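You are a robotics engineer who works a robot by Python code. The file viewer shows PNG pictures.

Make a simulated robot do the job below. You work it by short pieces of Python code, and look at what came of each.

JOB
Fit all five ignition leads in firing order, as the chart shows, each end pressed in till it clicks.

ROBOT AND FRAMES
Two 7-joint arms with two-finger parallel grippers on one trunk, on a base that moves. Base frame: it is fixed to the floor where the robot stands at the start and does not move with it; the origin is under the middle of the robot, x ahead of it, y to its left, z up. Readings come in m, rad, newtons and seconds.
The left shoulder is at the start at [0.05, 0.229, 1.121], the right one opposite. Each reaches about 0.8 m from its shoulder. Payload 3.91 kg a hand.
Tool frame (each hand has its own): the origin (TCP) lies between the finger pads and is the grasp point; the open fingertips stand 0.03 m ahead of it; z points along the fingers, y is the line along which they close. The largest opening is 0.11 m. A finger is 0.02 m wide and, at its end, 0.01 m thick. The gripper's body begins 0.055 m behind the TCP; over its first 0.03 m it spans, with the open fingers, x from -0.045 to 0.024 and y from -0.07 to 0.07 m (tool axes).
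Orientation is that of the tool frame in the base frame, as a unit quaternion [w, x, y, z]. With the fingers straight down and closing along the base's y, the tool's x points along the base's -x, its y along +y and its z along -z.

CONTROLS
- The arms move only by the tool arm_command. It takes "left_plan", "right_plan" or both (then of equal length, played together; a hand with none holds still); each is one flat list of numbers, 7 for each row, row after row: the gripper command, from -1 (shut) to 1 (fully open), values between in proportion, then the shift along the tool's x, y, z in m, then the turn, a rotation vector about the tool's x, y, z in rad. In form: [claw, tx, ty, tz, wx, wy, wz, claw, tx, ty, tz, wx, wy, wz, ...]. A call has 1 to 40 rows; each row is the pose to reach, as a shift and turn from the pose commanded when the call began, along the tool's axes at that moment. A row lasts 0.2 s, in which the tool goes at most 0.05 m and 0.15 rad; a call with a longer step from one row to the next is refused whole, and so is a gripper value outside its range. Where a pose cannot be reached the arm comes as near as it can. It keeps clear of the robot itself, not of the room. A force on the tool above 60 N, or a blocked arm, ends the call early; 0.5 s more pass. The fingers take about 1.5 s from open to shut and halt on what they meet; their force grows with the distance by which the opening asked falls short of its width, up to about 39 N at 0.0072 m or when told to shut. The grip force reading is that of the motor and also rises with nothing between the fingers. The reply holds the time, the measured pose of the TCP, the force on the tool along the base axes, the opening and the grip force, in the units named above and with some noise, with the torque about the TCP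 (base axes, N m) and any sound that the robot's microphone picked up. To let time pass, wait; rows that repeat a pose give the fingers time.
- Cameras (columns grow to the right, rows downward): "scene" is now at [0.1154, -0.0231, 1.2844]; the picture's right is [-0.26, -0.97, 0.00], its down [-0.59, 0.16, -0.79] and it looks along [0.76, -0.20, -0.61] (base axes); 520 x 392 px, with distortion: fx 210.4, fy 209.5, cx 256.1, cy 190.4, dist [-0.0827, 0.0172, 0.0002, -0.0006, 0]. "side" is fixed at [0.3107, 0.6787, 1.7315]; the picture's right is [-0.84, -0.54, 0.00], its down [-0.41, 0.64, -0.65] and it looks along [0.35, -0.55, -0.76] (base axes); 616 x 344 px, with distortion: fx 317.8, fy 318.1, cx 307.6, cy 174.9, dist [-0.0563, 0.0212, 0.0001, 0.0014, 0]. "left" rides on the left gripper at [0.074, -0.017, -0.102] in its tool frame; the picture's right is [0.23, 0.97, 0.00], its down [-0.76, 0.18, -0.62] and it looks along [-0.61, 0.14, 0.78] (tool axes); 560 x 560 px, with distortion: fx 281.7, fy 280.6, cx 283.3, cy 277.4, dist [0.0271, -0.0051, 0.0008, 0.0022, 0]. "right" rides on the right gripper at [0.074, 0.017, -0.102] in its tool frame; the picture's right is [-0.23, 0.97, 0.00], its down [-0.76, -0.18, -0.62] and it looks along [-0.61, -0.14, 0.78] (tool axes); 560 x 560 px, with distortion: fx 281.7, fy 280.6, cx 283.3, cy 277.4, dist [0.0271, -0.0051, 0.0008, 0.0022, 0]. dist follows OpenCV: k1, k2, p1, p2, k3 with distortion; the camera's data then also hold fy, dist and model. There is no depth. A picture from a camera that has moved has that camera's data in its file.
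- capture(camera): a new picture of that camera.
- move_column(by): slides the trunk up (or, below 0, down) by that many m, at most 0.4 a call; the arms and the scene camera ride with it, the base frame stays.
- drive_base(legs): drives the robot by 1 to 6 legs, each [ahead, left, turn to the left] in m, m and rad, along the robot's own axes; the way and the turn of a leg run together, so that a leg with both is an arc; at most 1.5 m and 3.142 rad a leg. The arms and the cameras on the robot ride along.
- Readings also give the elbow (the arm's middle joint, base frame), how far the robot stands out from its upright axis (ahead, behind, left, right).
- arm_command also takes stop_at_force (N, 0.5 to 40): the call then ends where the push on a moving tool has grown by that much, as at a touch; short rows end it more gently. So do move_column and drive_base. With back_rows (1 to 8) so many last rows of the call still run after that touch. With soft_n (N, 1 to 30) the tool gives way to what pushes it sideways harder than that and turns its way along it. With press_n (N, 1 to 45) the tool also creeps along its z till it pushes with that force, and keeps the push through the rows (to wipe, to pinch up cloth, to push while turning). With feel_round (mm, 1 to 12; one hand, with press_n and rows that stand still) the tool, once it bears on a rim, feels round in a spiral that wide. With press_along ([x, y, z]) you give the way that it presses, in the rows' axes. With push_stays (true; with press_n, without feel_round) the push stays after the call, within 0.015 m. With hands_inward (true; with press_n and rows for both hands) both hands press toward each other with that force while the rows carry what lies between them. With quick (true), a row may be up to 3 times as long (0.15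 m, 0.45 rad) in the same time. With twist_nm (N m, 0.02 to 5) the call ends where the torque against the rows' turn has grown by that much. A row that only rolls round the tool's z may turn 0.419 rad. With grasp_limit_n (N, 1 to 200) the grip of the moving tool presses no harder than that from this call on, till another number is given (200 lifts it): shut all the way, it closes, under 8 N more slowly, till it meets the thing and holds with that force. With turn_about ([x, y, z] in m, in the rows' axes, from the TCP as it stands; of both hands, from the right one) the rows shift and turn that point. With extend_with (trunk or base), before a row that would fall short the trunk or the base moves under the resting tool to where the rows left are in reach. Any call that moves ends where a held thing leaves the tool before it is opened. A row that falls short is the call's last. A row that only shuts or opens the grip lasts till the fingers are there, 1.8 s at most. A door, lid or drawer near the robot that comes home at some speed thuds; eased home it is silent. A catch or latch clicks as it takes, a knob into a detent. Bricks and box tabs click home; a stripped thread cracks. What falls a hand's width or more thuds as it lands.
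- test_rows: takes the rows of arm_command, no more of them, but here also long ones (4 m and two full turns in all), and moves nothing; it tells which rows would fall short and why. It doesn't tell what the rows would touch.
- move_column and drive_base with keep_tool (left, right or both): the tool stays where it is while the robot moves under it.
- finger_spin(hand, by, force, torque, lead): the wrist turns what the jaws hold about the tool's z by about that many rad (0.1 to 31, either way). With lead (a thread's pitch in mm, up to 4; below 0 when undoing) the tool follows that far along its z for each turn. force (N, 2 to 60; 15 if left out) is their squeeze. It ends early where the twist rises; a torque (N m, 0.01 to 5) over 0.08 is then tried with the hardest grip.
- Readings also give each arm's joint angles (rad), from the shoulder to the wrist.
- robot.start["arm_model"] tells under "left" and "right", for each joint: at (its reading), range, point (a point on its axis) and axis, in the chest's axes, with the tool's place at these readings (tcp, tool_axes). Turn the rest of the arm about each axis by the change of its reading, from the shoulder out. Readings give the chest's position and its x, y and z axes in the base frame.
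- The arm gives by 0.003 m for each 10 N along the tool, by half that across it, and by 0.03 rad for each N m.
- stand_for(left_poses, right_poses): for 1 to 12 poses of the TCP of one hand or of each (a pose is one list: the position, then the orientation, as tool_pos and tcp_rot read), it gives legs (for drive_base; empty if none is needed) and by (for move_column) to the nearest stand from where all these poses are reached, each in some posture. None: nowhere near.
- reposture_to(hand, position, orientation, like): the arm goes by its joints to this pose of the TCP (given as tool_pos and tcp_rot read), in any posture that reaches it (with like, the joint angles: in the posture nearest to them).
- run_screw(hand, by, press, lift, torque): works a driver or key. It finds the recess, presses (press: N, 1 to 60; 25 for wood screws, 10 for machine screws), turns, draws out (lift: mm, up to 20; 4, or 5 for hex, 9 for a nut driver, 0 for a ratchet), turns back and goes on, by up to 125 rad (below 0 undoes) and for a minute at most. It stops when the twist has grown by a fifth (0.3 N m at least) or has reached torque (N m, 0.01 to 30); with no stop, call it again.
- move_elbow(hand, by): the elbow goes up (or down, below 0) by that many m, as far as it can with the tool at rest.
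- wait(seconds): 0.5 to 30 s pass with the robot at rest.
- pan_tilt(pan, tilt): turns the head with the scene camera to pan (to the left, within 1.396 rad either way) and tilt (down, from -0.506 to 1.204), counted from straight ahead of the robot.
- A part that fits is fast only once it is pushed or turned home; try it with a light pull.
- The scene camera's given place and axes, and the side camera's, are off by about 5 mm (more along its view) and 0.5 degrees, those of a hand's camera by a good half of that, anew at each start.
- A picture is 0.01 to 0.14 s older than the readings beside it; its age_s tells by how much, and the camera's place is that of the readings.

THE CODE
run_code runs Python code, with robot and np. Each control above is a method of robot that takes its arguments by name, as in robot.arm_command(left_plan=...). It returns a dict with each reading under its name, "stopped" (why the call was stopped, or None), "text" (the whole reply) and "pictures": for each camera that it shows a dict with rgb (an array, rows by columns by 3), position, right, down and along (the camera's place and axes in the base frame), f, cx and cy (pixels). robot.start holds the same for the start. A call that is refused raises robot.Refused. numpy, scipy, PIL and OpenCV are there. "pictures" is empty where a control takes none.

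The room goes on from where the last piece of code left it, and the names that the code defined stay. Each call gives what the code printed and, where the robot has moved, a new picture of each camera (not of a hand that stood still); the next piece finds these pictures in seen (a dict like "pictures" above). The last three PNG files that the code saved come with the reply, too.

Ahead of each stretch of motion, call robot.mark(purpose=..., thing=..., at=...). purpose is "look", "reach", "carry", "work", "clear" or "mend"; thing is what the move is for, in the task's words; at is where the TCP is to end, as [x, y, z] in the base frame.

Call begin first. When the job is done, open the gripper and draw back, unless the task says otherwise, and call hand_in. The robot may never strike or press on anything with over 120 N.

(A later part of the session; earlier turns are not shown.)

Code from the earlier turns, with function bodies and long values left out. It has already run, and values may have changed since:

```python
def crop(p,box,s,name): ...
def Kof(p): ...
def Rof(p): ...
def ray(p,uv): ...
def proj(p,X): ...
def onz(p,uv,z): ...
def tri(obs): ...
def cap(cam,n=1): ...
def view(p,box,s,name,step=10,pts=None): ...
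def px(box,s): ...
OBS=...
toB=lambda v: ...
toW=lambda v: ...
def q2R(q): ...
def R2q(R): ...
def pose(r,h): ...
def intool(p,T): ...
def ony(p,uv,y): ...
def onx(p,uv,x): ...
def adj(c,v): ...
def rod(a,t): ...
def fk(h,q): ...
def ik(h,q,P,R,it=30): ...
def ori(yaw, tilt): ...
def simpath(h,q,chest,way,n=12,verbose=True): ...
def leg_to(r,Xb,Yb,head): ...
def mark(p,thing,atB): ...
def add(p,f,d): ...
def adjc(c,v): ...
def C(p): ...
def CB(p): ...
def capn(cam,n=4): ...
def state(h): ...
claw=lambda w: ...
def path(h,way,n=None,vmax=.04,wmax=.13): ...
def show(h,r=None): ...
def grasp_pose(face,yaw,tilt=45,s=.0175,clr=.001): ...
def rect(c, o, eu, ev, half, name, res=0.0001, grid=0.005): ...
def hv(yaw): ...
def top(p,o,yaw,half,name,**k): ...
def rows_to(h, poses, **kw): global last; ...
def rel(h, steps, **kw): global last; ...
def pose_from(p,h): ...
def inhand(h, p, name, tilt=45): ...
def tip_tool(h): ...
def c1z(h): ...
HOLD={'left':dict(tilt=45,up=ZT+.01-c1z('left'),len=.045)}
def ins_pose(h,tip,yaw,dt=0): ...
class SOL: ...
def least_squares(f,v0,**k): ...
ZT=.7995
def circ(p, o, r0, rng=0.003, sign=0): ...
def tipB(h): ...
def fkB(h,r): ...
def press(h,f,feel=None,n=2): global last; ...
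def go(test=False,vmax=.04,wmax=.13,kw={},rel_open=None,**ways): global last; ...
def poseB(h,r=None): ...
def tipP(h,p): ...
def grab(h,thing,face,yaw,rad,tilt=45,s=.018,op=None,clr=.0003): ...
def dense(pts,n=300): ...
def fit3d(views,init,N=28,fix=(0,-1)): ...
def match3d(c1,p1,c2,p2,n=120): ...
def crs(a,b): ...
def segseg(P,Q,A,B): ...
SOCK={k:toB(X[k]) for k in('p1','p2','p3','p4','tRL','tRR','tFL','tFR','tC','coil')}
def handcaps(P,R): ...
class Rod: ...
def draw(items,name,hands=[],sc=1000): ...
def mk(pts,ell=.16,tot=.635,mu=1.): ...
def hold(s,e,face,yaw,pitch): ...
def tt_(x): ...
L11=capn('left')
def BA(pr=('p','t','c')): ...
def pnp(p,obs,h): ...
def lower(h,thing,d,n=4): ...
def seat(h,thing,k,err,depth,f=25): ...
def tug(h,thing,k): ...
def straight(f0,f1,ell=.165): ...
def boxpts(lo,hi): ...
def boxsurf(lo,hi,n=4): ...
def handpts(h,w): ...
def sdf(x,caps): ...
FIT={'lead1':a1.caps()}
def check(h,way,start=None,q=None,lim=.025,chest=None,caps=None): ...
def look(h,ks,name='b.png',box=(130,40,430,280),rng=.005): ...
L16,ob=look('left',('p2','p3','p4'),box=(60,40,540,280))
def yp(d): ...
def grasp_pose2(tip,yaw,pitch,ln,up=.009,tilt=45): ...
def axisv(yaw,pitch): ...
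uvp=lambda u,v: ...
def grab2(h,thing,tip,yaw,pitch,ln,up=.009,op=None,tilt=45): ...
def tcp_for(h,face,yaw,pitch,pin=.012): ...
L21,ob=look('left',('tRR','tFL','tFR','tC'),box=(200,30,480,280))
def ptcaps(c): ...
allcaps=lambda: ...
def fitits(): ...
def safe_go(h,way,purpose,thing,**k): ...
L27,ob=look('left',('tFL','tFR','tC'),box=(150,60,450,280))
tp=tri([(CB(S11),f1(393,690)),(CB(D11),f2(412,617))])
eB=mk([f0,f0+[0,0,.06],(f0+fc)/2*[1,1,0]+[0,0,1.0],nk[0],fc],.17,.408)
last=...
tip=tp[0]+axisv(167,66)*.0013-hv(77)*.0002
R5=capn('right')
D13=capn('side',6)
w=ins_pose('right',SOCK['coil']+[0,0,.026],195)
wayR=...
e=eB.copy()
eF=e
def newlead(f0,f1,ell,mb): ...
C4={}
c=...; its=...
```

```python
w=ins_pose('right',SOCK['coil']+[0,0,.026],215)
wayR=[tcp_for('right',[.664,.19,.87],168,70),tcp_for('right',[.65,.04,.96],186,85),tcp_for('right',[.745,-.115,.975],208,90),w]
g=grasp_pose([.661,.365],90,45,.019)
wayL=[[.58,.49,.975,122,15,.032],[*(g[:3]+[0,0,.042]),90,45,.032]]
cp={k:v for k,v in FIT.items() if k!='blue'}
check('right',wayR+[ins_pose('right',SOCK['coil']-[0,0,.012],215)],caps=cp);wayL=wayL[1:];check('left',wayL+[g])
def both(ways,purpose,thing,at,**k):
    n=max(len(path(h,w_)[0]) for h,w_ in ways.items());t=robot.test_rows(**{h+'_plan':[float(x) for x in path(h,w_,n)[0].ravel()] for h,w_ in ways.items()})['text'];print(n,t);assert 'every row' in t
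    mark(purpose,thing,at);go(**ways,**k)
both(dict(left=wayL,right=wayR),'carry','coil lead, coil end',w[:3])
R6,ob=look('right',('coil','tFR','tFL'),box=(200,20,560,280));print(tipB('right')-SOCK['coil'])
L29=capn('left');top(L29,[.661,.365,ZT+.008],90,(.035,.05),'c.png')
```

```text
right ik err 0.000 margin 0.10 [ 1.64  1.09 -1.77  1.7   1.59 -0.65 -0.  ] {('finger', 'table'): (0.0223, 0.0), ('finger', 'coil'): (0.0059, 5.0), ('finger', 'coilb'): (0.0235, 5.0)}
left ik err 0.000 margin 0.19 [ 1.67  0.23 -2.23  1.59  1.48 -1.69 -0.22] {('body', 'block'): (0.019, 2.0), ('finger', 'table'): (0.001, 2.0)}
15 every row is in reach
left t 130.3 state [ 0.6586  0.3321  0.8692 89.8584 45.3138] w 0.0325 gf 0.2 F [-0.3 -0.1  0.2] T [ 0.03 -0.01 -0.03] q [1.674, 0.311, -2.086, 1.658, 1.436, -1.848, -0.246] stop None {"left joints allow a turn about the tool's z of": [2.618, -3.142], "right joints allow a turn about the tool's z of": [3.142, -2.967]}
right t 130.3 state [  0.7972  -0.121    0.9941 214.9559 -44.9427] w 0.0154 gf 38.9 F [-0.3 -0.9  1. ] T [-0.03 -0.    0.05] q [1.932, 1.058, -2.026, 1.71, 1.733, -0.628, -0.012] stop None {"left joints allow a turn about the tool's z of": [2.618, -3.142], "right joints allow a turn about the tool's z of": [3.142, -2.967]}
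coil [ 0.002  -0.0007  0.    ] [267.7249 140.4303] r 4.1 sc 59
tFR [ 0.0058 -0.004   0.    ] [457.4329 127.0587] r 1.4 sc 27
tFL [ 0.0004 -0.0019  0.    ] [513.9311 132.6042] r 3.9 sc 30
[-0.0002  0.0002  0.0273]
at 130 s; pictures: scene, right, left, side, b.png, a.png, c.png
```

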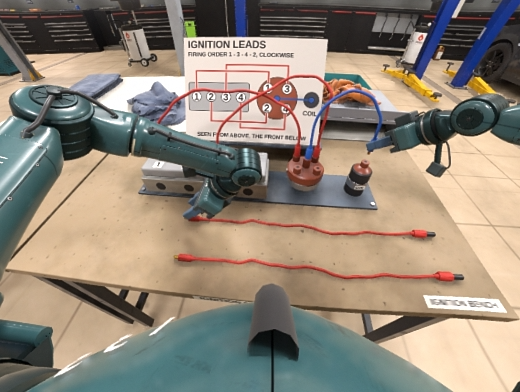

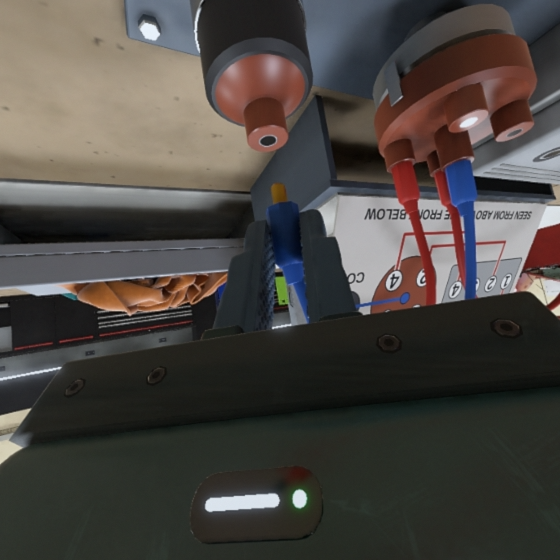

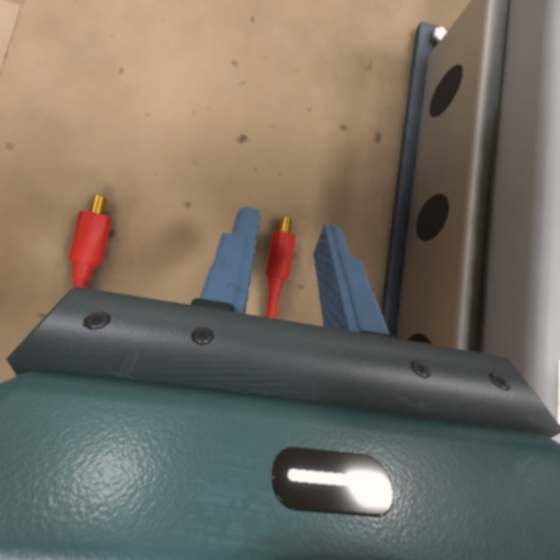

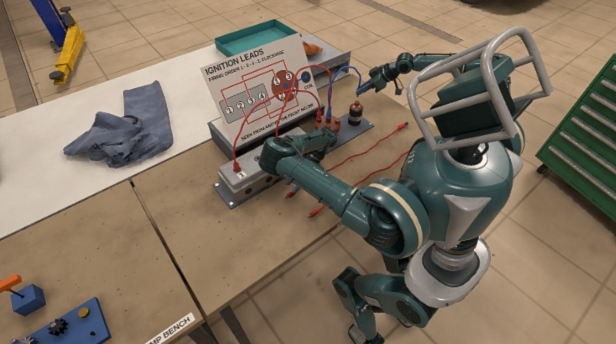

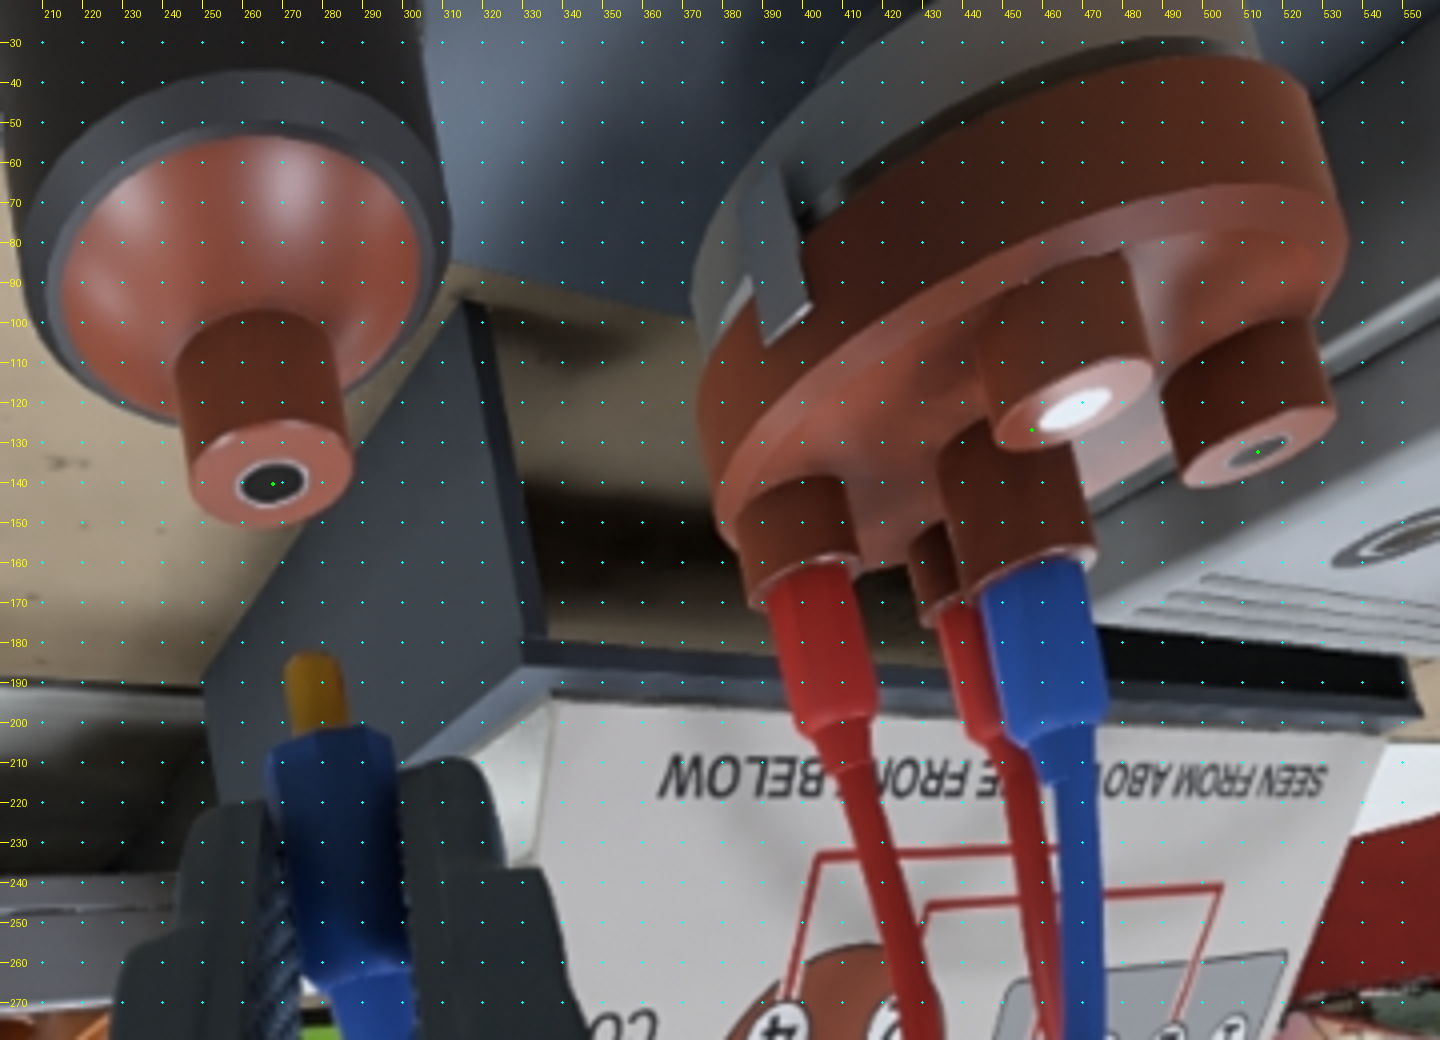

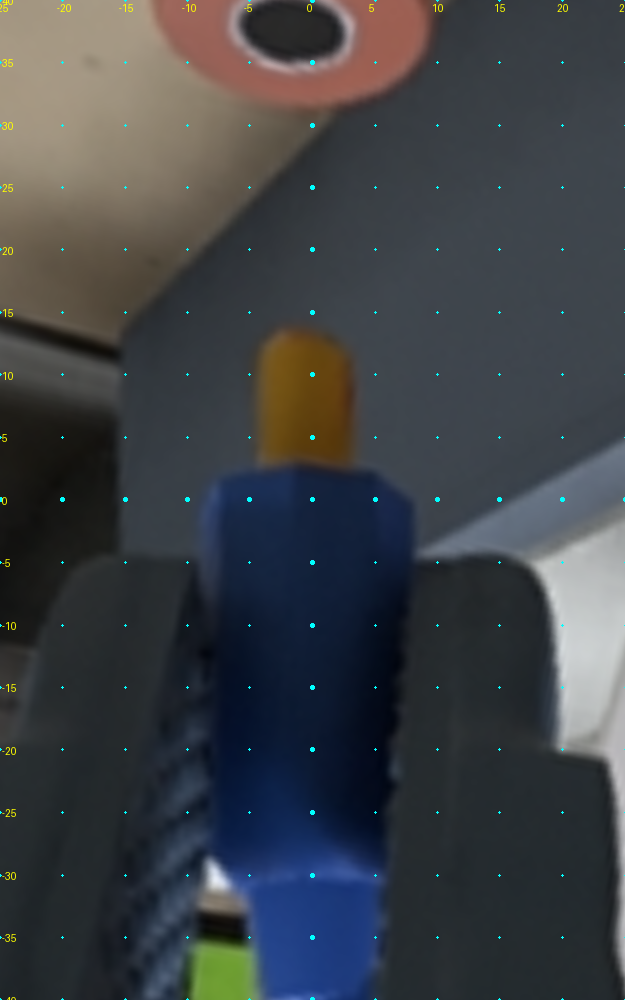

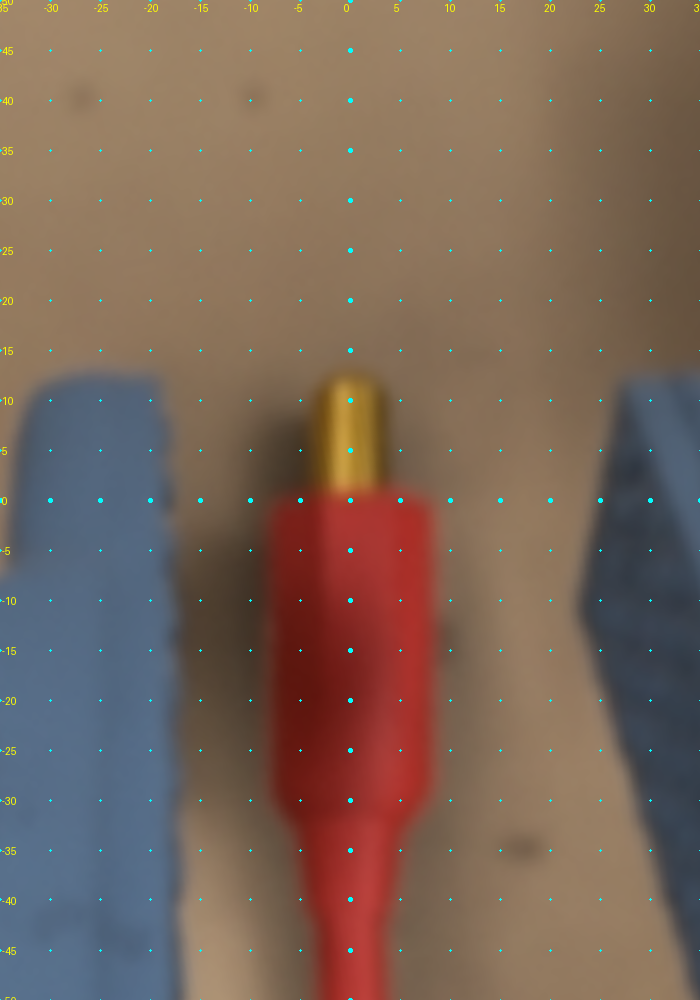

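```python
ob['tFR']=circ(R6,SOCK['tFR'],.0045,sign=-1)[1];print(ob)
for k in ob: OBS[k].append((R6,ob[k]))
for p,ks in((L16,('p2','p3','p4')),(L21,('tRR','tFL','tFR','tC')),(L27,('tFL','tFR'))):
    for k in ks: OBS[k].append((p,circ(p,SOCK[k],.0063 if k[0]=='p' else .0041,sign=1)[1]))
BA();print(pnp(R6,ob,'right')-SOCK['coil'],tipB('right')-SOCK['coil'],circ(R6,SOCK['coil'],.011),circ(L11,SOCK['tC'],.011))
S13=capn('scene',8);D13=capn('side',8);P_,R_=poseB('right')
pts=[tipB('right')+[0,0,k] for k in(0,.012,.042,.052)]+[SOCK['coil']]+[P_+R_@[a,b,.03] for a in(-.01,.01) for b in(.008,.016)]
view(S13,(350,115,400,170),18,'b.png',5,pts=proj(CB(S13),pts));view(D13,(340,70,380,110),22,'c.png',5,pts=proj(CB(D13),pts))
```

```text
{'coil': array([267.7249, 140.4303]), 'tFR': array([467.9587, 122.1084]), 'tFL': array([513.9311, 132.6042])}
rms 0.44660753718363827 3.334818398149423 [0.0097 0.0559 0.03  ]
scene [ 0.0055 -0.0016  0.0021 -0.0011  0.0003  0.0064]
side [ 0.0016 -0.0003  0.     -0.0001  0.0011 -0.007 ]
right [-0.0015  0.      0.0031 -0.0055 -0.0006 -0.0008]
left [-0.0022  0.0012 -0.0005 -0.001  -0.0004 -0.0019]
p1 [0.8105 0.4736 0.8967] [0.0007 0.0005 0.0005]
p2 [0.8107 0.3857 0.8967] [0.0007 0.0005 0.0005]
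p3 [0.811  0.2978 0.8967] [0.0007 0.0005 0.0005]
p4 [0.8112 0.21   0.8967] [0.0007 0.0005 0.0005]
tRL [0.84   0.0766 0.9095] [0.0009 0.0004 0.0005]
tRR [0.8402 0.022  0.9095] [0.0009 0.0004 0.0005]
tFL [0.7855 0.0766 0.9094] [0.0008 0.0004 0.0005]
tFR [0.7857 0.0221 0.9094] [0.0008 0.0004 0.0005]
tC [0.8129 0.0493 0.9216] [0.0008 0.0004 0.0005]
coil [ 0.8136 -0.1113  0.9212] [0.001  0.0005 0.0007]
pnp [ 0.1 -0.3 -0.2  0.2  0.2  0.1  0.8 -0.1 -0.2 -0.1  0.1  0.6]
[-0.0014  0.0005  0.0261] [-0.001   0.0003  0.0267] (array([ 0.8123, -0.1129,  0.9212]), array([267.9332, 138.2616]), np.float64(10.629249748884924), np.float64(30.947118759155273)) (array([0.8126, 0.0508, 0.9216]), array([257.2528, 117.6934]), np.float64(10.926781893995734), np.float64(53.60710525512695))
at 130 s; pictures: b.png, c.png
```

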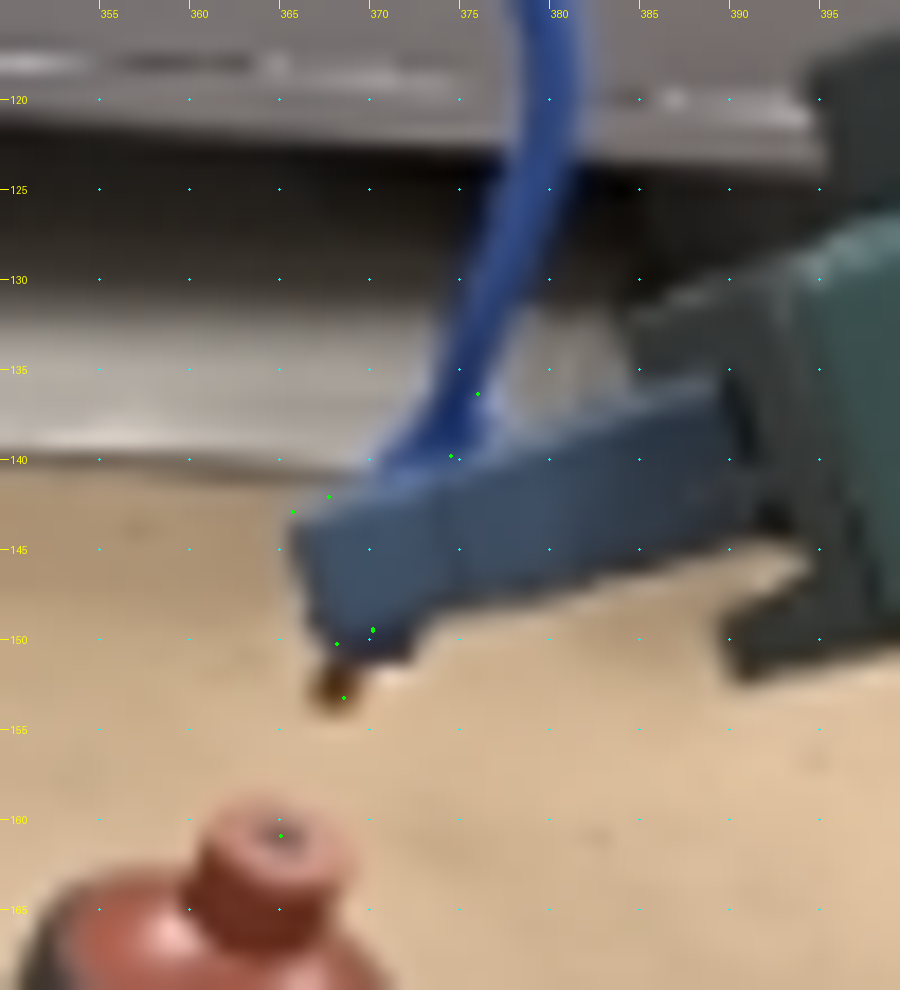

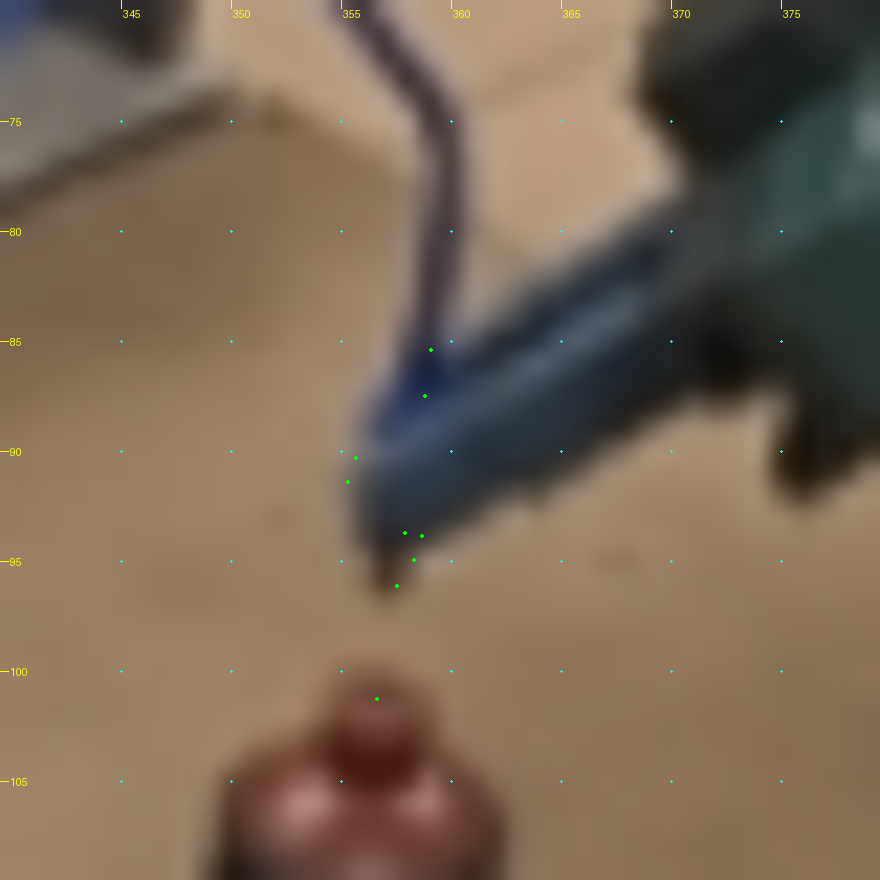

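```python
HOLD['right']['up']=.0085
err=.6*pnp(R6,ob,'right')+.4*tipB('right')-SOCK['coil'];print(err)
lower('right','coil lead, coil end',-err+[0,0,.0045])
R7,ob=look('right',('coil','tFL'),box=(200,60,560,280),rng=.004);e1=pnp(R7,ob,'right')-SOCK['coil'];e2=tipB('right')-SOCK['coil'];err=.6*e1+.4*e2;print(e1,e2)
if np.hypot(*err[:2])<.0035 and np.linalg.norm(e1-e2)<.003:
    seat('right','coil lead, coil end into the coil','coil',err,.012)
    if last.get('heard')=='snap': tug('right','coil lead, coil end','coil')
R8=capn('right');inhand('right',R8,'a.png')
```

```text
pnp [ 0.1 -0.3 -0.2  0.2  0.2  0.1  0.8 -0.1 -0.2 -0.1  0.1  0.6]
[-0.      0.0013  0.0264]
right t 131.4 state [  0.7965  -0.1228   0.9733 214.9585 -44.9546] w 0.0154 gf 38.6 F [-1.   0.5 -0.7] T [ 0.03 -0.01  0.05] q [1.888, 1.059, -2.033, 1.709, 1.709, -0.585, -0.012] stop None {"right joints allow a turn about the tool's z of": [3.142, -2.967]}
coil [ 0.     -0.0006  0.    ] [277.186  177.6054] r 4.1 sc 37
tFL [0.0002 0.0002 0.    ] [522.0752 159.2751] r 3.8 sc 24
pnp [ 0.1  0.1 -0.1 -0.2  0.4 -0.1  0.4  0.1  0.  -0.2]
[-0.0007 -0.001   0.0054] [-0.0006 -0.0006  0.006 ]
right t 132.1 state [  0.7963  -0.1234   0.9677 214.923  -44.9007] w 0.0154 gf 39.3 F [-1.2 -0.4 -0.6] T [-0.02 -0.03  0.02] q [1.878, 1.059, -2.035, 1.709, 1.7, -0.574, -0.01] stop None {"right joints allow a turn about the tool's z of": [3.142, -2.967]}
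right t 135.4 state [  0.7945  -0.1231   0.9547 214.8434 -47.2235] w 0.0153 gf 39.0 F [-5.6  0.2  4.1] T [-0.01  0.15  0.1 ] q [1.831, 1.077, -2.028, 1.726, 1.644, -0.504, 0.01] stop stopped in row 2 (right hand): it sank and bears again, or is held from two sides; the commanded pose is now the measured one {'left_mean force': [0.22, 0.0, -0.12], 'right_mean force': [-2.04, -0.63, 8.64], "right joints allow a turn about the tool's z of": [3.142, -2.967], 'the right tool went since the first touch': [-0.0012, -0.0004, -0.0093], 'heard': 'snap', 'stopped in row 2 (right hand)': 'it sank and bears again, or is held from two sides; the commanded pose is now the measured one'}
tip [-0.0009 -0.0002 -0.0118]
right t 137.3 state [  0.7951  -0.1235   0.9556 214.869  -46.6876] w 0.0153 gf 39.1 F [-1.3  0.1 -3.3] T [-0.05  0.13  0.06] q [1.831, 1.075, -2.023, 1.726, 1.639, -0.518, 0.016] stop stopped in row 7 (right hand): the force on the tool changed by as much as was asked; the commanded pose now lies on the row's line, as far along as the tool got {"right joints allow a turn about the tool's z of": [3.142, -2.967], 'stopped in row 7 (right hand)': "the force on the tool changed by as much as was asked; the commanded pose now lies on the row's line, as far along as the tool got"}
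tip [-0.0006 -0.0008 -0.0111]
at 137 s; pictures: scene, right, side, b.png, a.png
```

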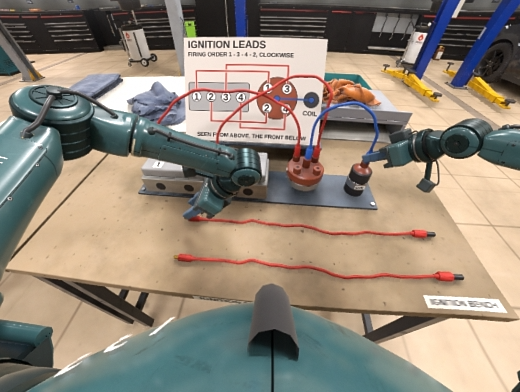

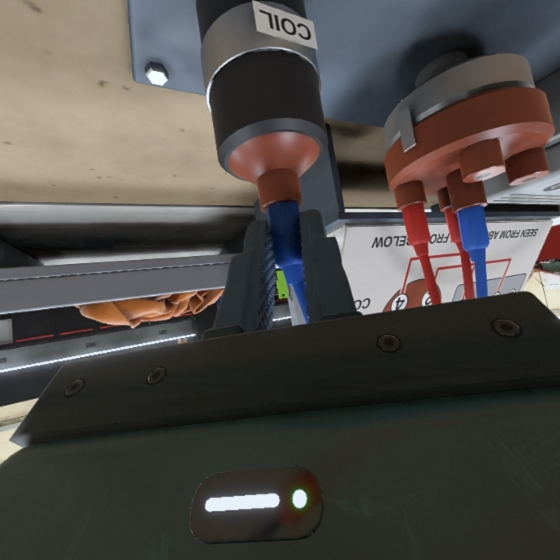

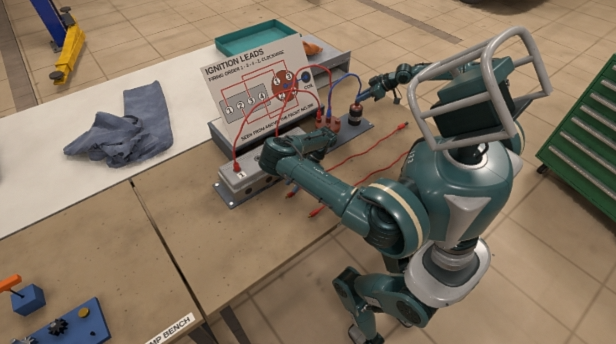

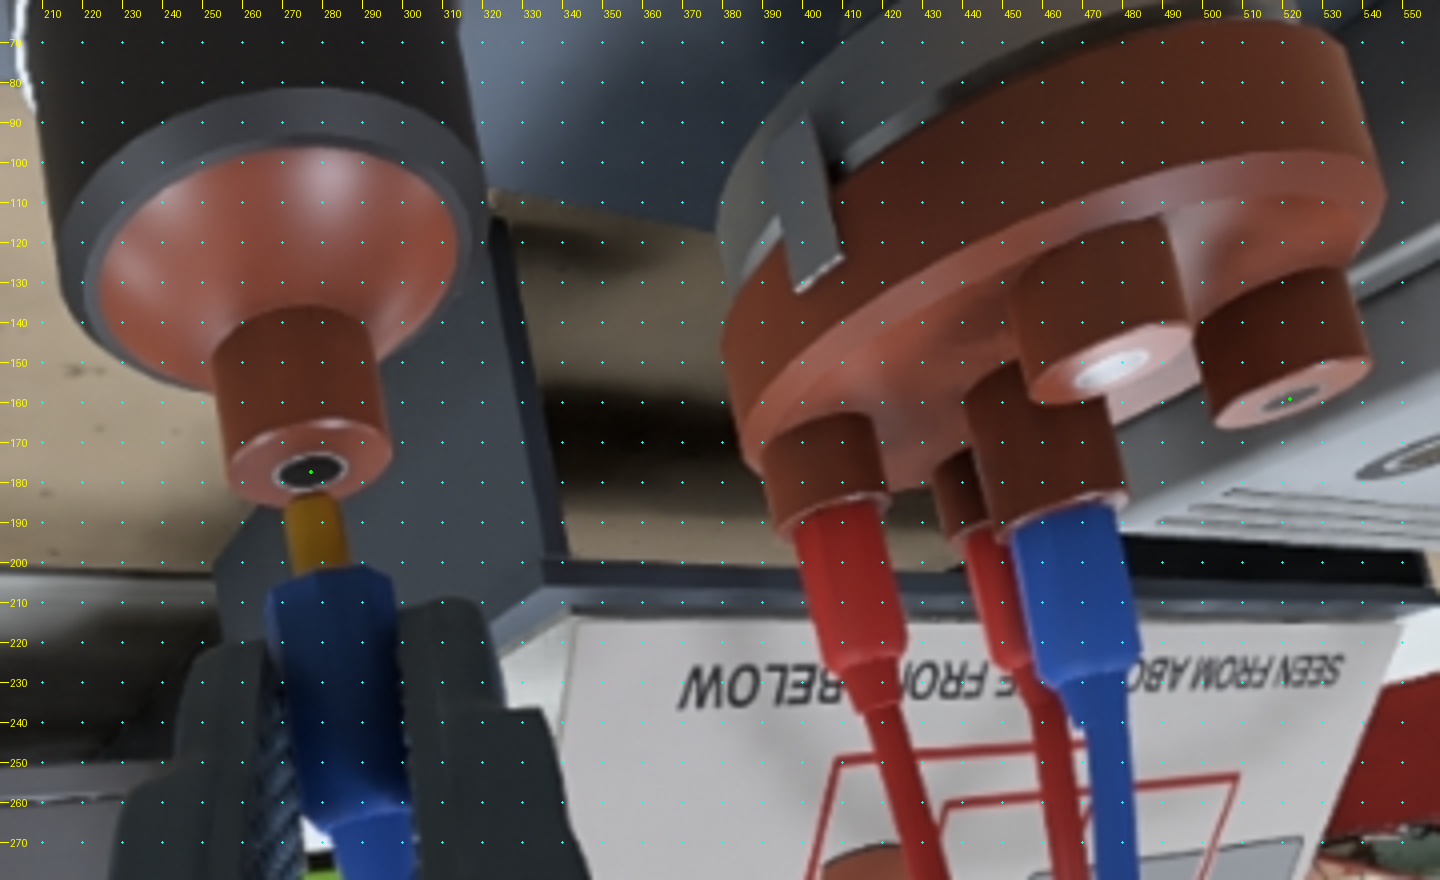

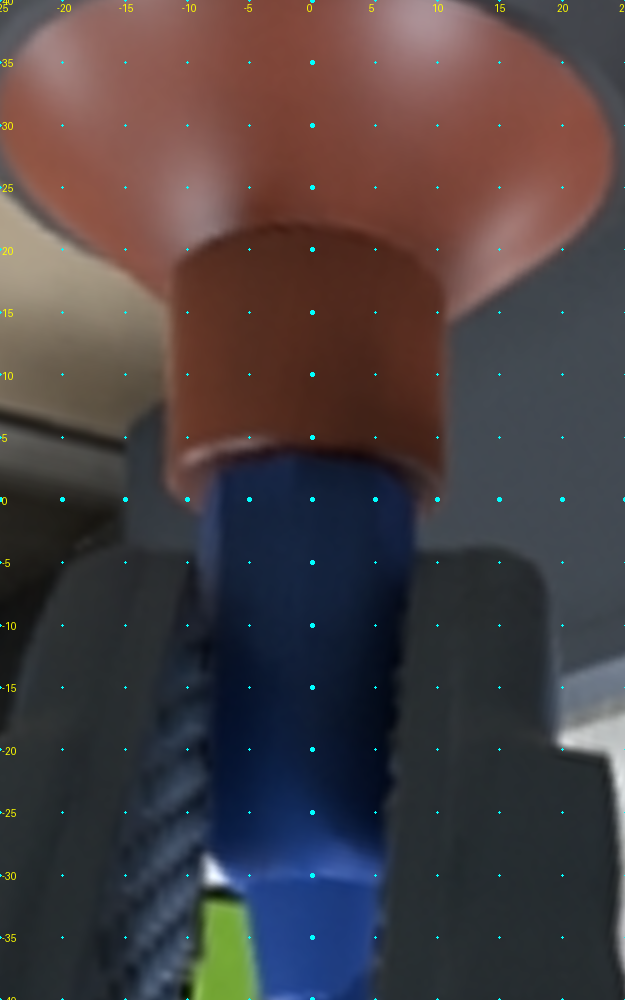

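```python
mark('clear','coil lead, coil end',state('right')[:3]);rel('right',[[0,0,0,.034]])
safe_go('right',[[.75,-.155,.985,215,-43,.034],[.565,-.27,.99,235,-3,.036]],'clear','coil lead, coil end')
grab('left','lead 4, cap end',[.661,.3648],90,.008,s=.019)
L30=capn('left');inhand('left',L30,'a.png')
S14=capn('scene',6);view(S14,(270,60,410,210),7,'b.png',pts=proj(CB(S14),eF.x))
D14=capn('side',6);view(D14,(290,50,390,140),10,'c.png',pts=proj(CB(D14),eF.x))
```

```text
right t 138.7 state [  0.7957  -0.1233   0.9563 214.925  -46.7132] w 0.0346 gf 0.0 F [-0.9 -0.7  0. ] T [ 0.   -0.01  0.  ] q [1.831, 1.075, -2.021, 1.724, 1.642, -0.52, 0.012] stop None {'left_mean force': [-0.2, 0.17, 0.1], 'right_mean force': [-0.13, 0.38, -0.36], "right joints allow a turn about the tool's z of": [3.142, -2.967]}
right ik err 0.000 margin 0.31 [ 1.75  1.57 -1.55  2.06  1.69 -1.7  -0.47] {('finger', 'coil'): (0.0099, 0.0), ('finger', 'blue'): (0.0079, 0.0)}
10 every row is in reach
right t 141.2 state [  0.5643  -0.2702   0.9862 234.7908  -3.439 ] w 0.0346 gf 0.0 F [ 0.6 -0.2 -0.2] T [ 0.02  0.03 -0.04] q [2.018, 1.585, -1.827, 2.061, 1.679, -1.686, -0.468] stop None {"right joints allow a turn about the tool's z of": [3.316, -2.443]}
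left t 143.5 state [ 0.6605  0.331   0.829  89.9535 45.3004] w 0.0325 gf 0.1 F [-0.1  0.5  0. ] T [-0.03 -0.01  0.01] q [1.588, 0.281, -2.115, 1.588, 1.381, -1.798, -0.239] stop None {"left joints allow a turn about the tool's z of": [2.618, -3.316]}
left t 144.3 state [ 0.6614  0.3312  0.8287 89.8545 44.8098] w 0.0145 gf 39.0 F [0.8 0.5 0.1] T [-0.    0.01  0.  ] q [1.59, 0.286, -2.112, 1.593, 1.379, -1.792, -0.239] stop None {'left_mean force': [0.14, 0.22, -0.11], 'right_mean force': [-0.27, -0.12, 0.33], "left joints allow a turn about the tool's z of": [2.618, -3.316]}
{'tilt': 45, 'up': np.float64(0.007103066849136974), 'len': 0.031, 'y': 0.0004}
at 144 s; pictures: scene, right, left, side, a.png, b.png, c.png
```

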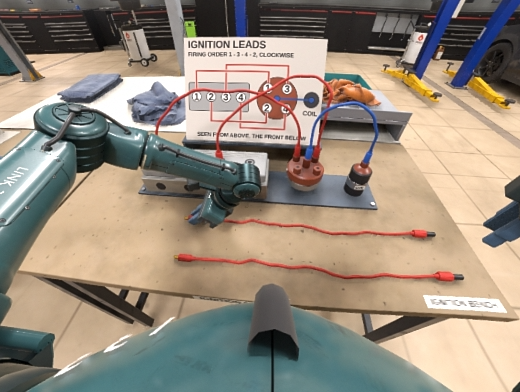

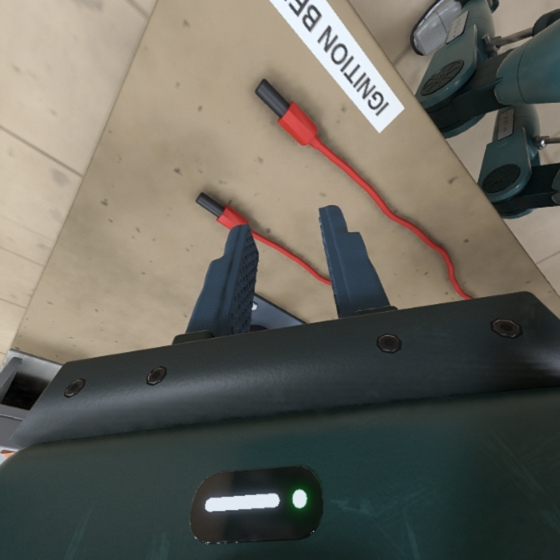

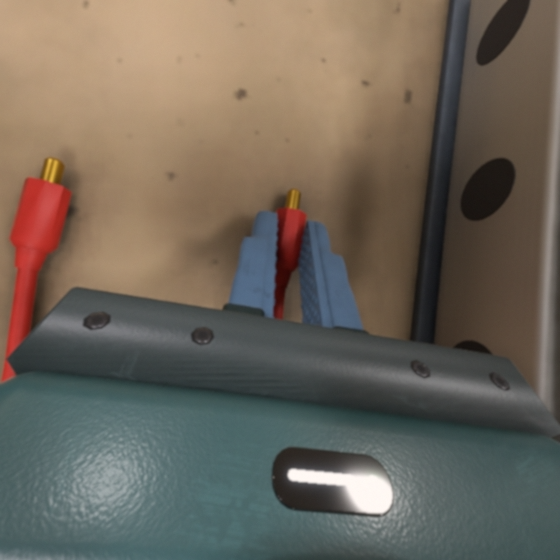

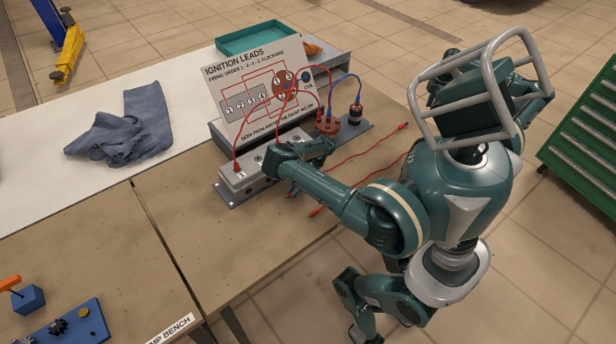

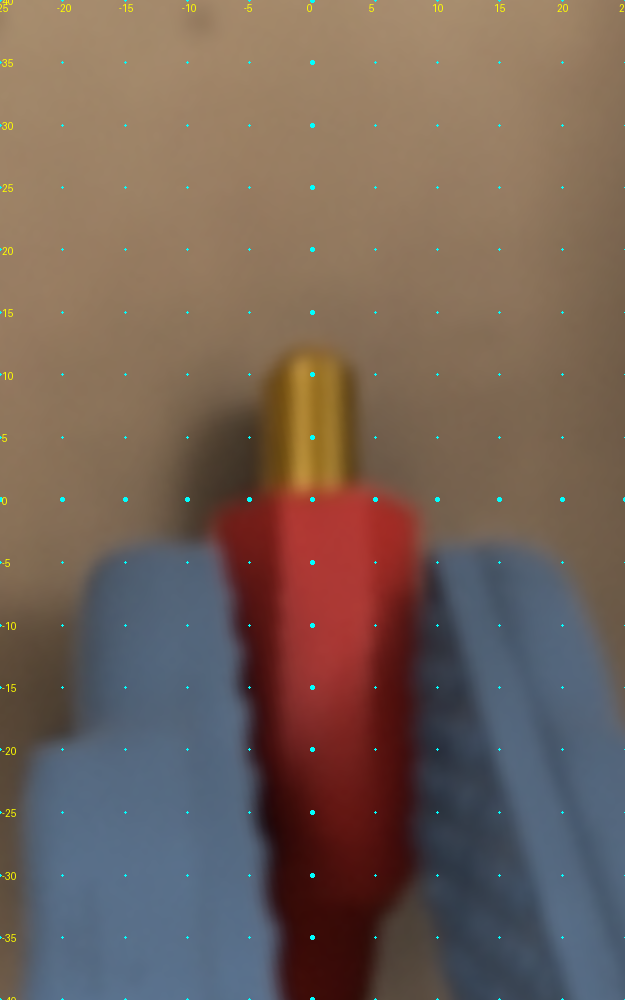

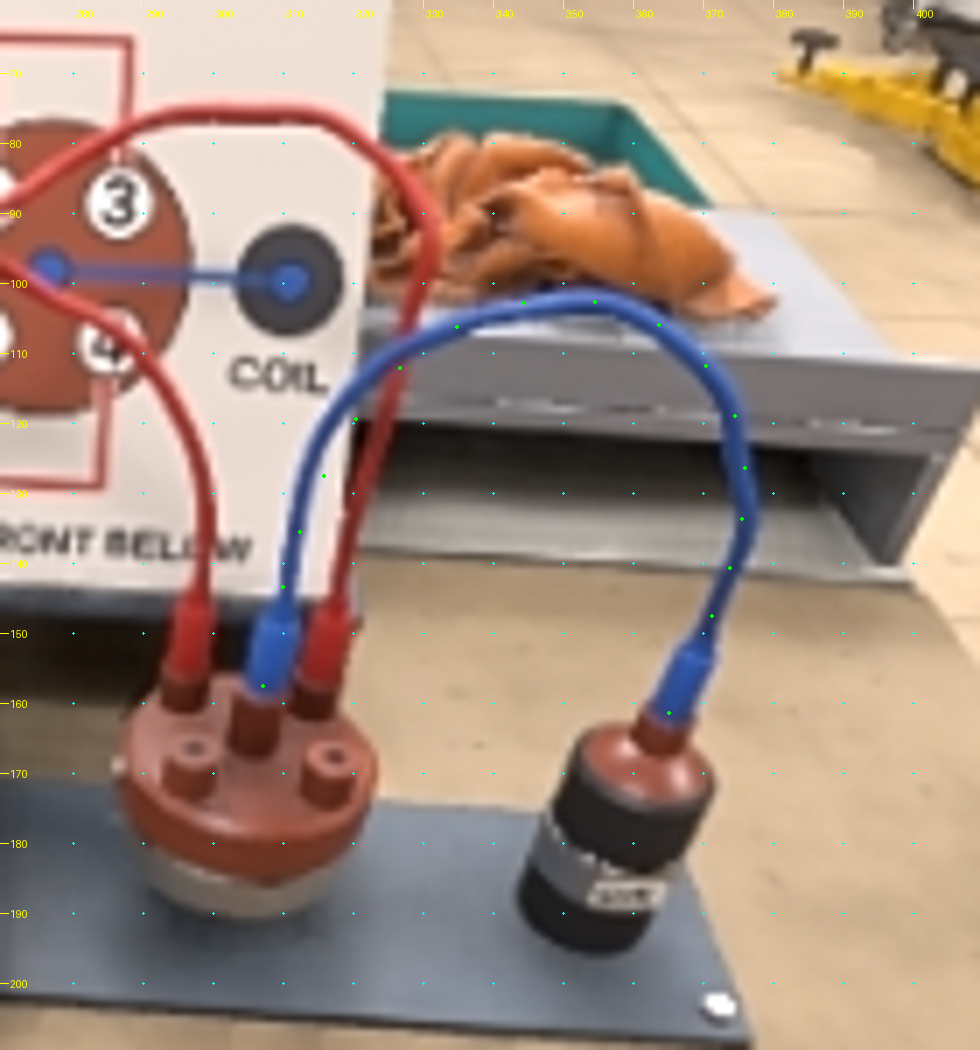

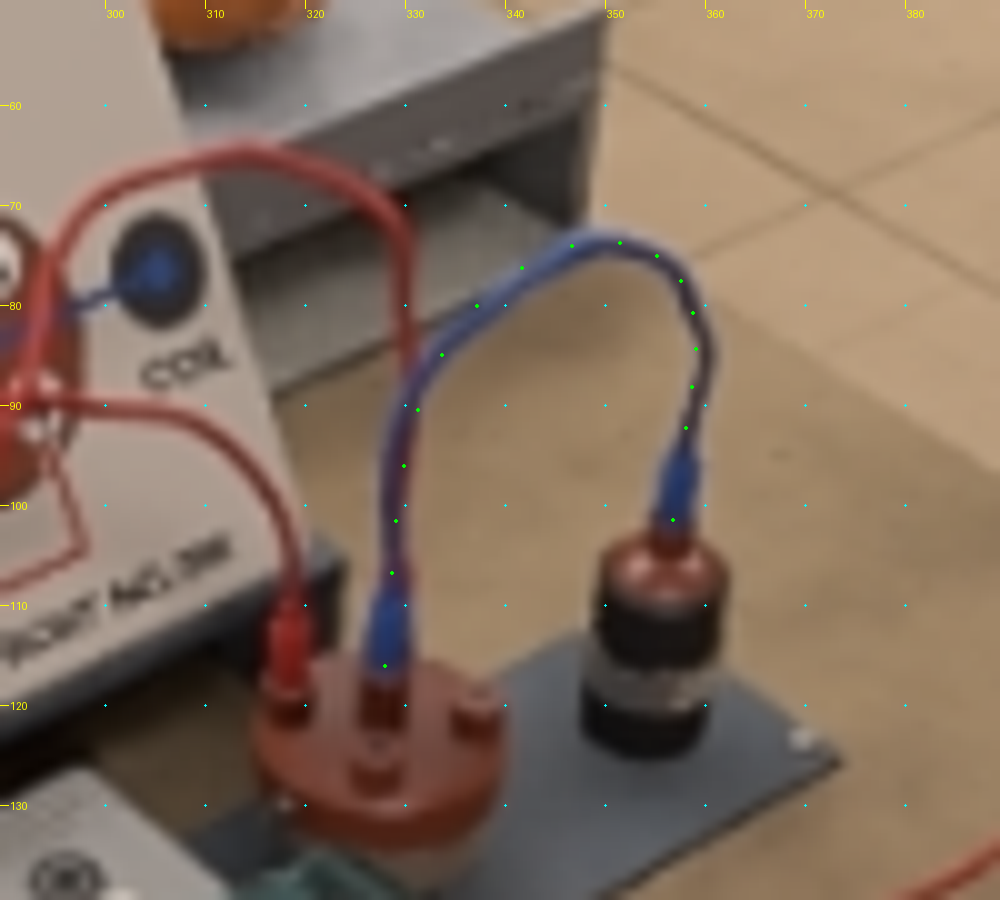

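```python
HOLD['left'].update(len=.0307,y=0)
T_=SOCK['tFR']
VAR={'a.png':[[.658,.36,.87,90,10],[.64,.17,.97,110,80],[.72,.04,.975,160,100],[*(T_+[0,0,.038]),178,90]],
'b.png':[[.658,.36,.86,90,8],[.68,.2,.94,85,45],[.735,.06,.965,130,95],[*(T_+[0,0,.038]),178,90]]}
for nm,W_ in VAR.items():
  its=fitits()
  for ell,mb,col in((.175,.17,'blue'),(.16,.17,'green'),(.19,.17,'red')):
    c=newlead([.661,.365],[.6626,-.276],ell,mb);c.move(0,[[.661,.365,.8085,90,0]]+W_+[[*T_,178,90]],allcaps());print(c.end(1));its+=[(c.x,col,4)]
    if col=='blue': its+=[(x,col,1) for x in c.tr]
  draw(its,nm)
```

```text
[  0.6598  -0.2793   0.8054 174.9052  32.5581]
[  0.6581  -0.2795   0.8064 240.2515   1.1433]
[  0.6611  -0.2803   0.8055 311.5832  20.8782]
[  0.6924  -0.2939   0.8058 310.984    3.0316]
[  0.6874  -0.2812   0.8064 310.9885   1.219 ]
[  0.6849  -0.3216   0.8056 311.0635  24.7023]
at 144 s; pictures: a.png, b.png
```

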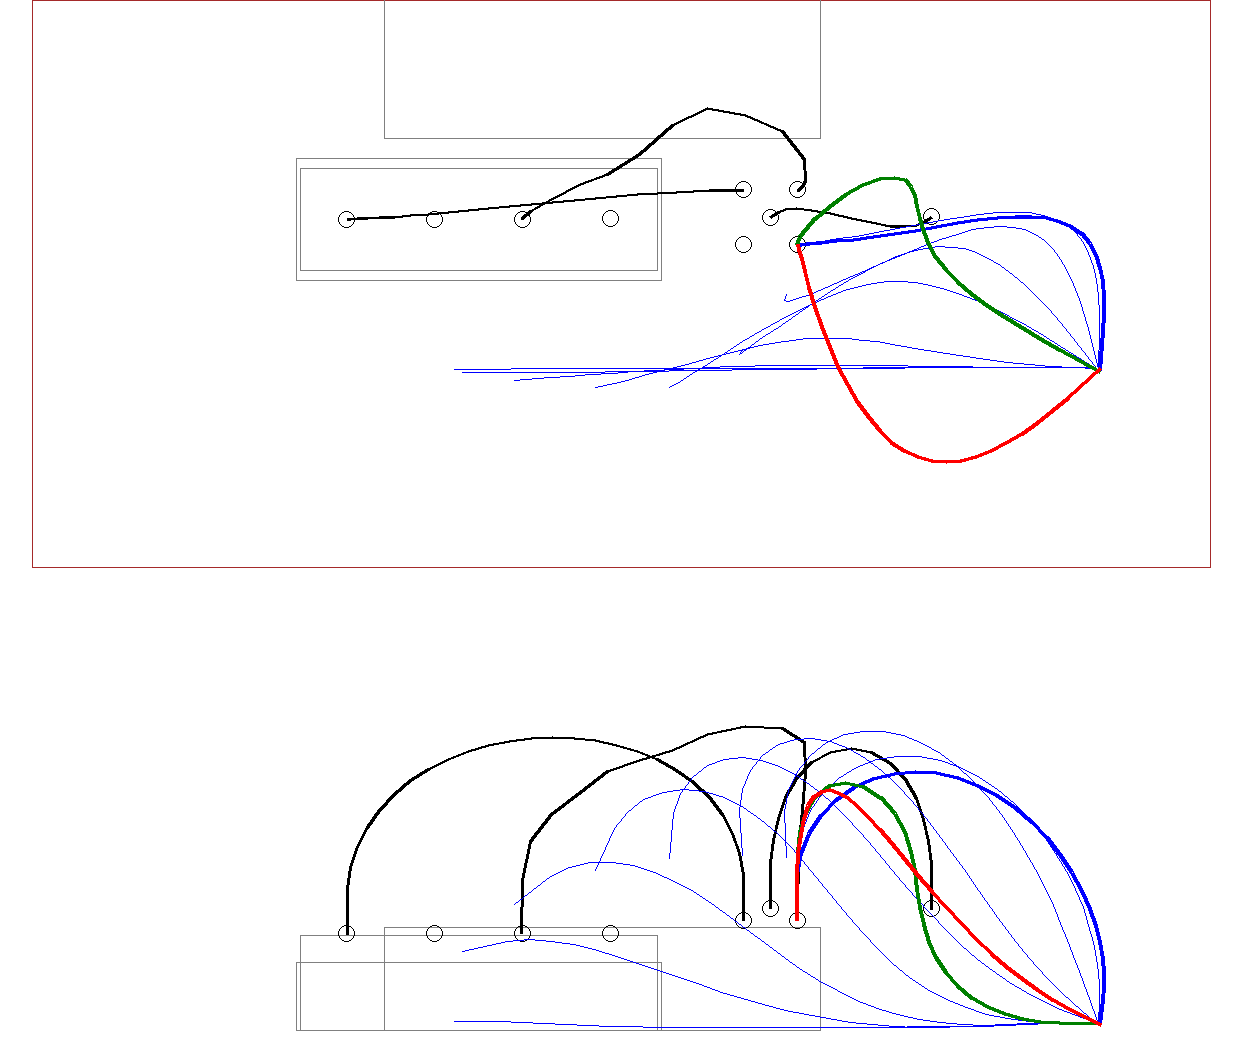

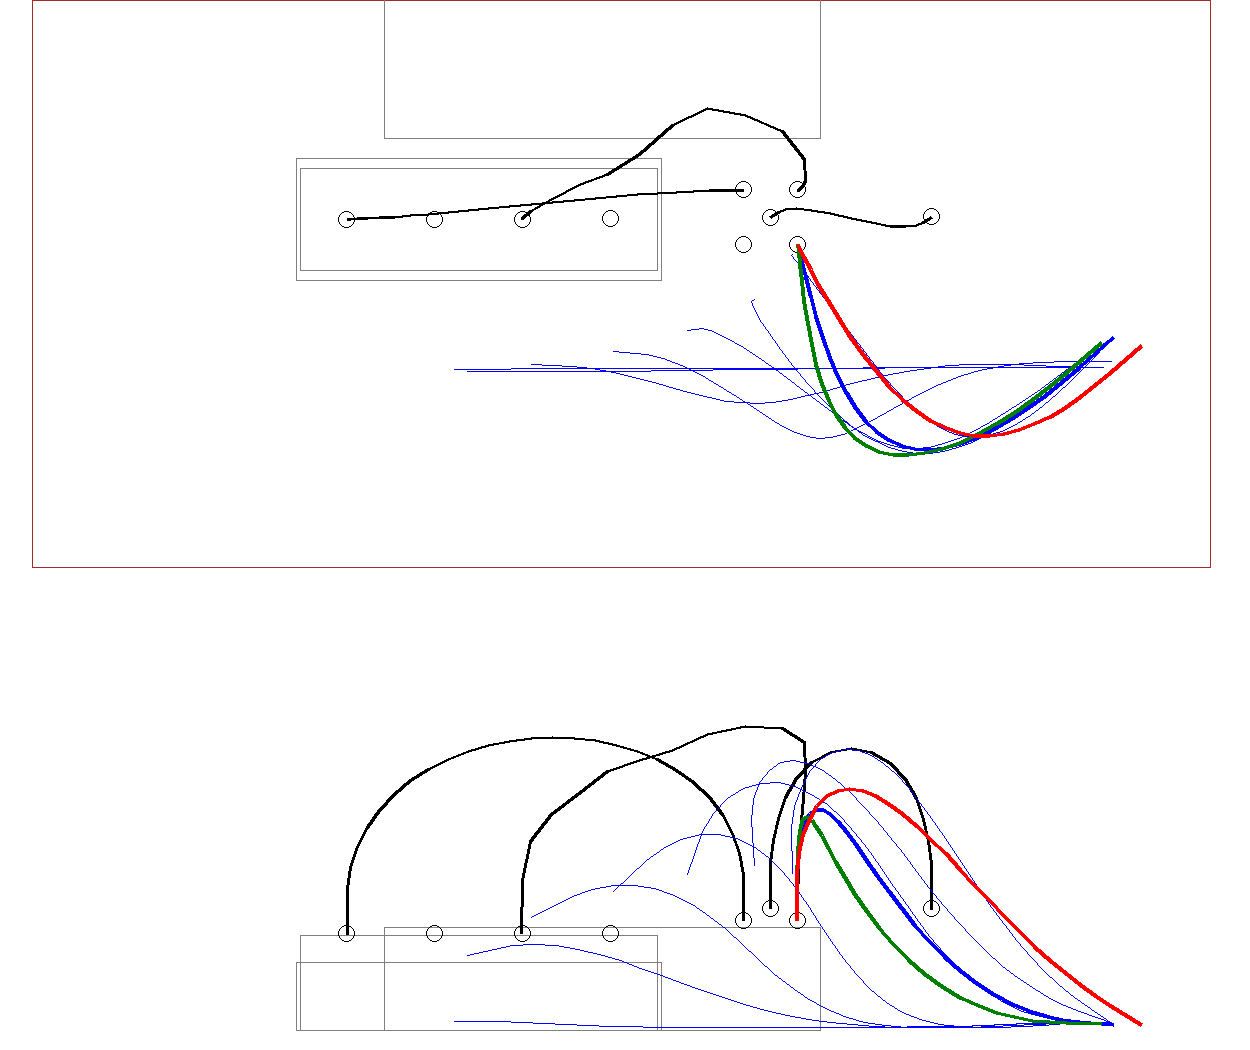

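```python
wayL=[tcp_for('left',w[:3],w[3],w[4]) for w in [[.658,.36,.86,90,8],[.68,.2,.94,85,45],[.73,.06,.965,130,93]]]+[ins_pose('left',T_+[0,0,.024],180)]
check('left',wayL+[ins_pose('left',T_-[0,0,.012],180)])
safe_go('left',wayL,'carry','lead 4, cap end')
L31,ob=look('left',('tFL','tFR'),box=(200,60,500,280));e1=pnp(L31,ob,'left')-T_;e2=tipB('left')-T_;print(e1,e2)
```

```text
left ik err 0.000 margin 0.23 [ 1.56 -0.11 -1.71  1.35  0.8  -1.39  1.59] {('finger', 'table'): (0.0009, 0.0), ('body', 'block'): (0.0187, 0.0), ('finger', 'blue'): (0.0123, 5.0), ('finger', 'cap'): (0.025, 5.0), ('finger', 'tFR'): (0.0046, 5.0), ('finger', 'tC'): (0.0127, 5.0)}
left ik err 0.000 margin 0.23 [ 1.61 -0.1  -1.64  1.36  0.84 -1.44  1.54] {('finger', 'table'): (0.0009, 0.0), ('body', 'block'): (0.0187, 0.0), ('finger', 'blue'): (0.0123, 4.0)}
25 every row is in reach
left t 149.8 state [  0.7649   0.0226   0.9766 179.9906 -44.912 ] w 0.0145 gf 39.2 F [-0.3 -0.2  0.5] T [ 0.01  0.   -0.03] q [1.545, -0.106, -1.571, 1.346, 0.764, -1.485, 1.485] stop None {"left joints allow a turn about the tool's z of": [4.712, -2.094]}
tFL [-0.001  -0.0001  0.    ] [390.9216 175.0742] r 3.7 sc 28
tFR [-0.0014 -0.0001  0.    ] [299.4229 152.803 ] r 3.8 sc 26
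pnp [-0.1 -0.6  0.   0.6 -0.1  0.3  0.6 -0.1  0.1 -0.3]
[-0.      0.0008  0.022 ] [0.0002 0.0006 0.0222]
at 150 s; pictures: scene, left, side, b.png, a.png
```

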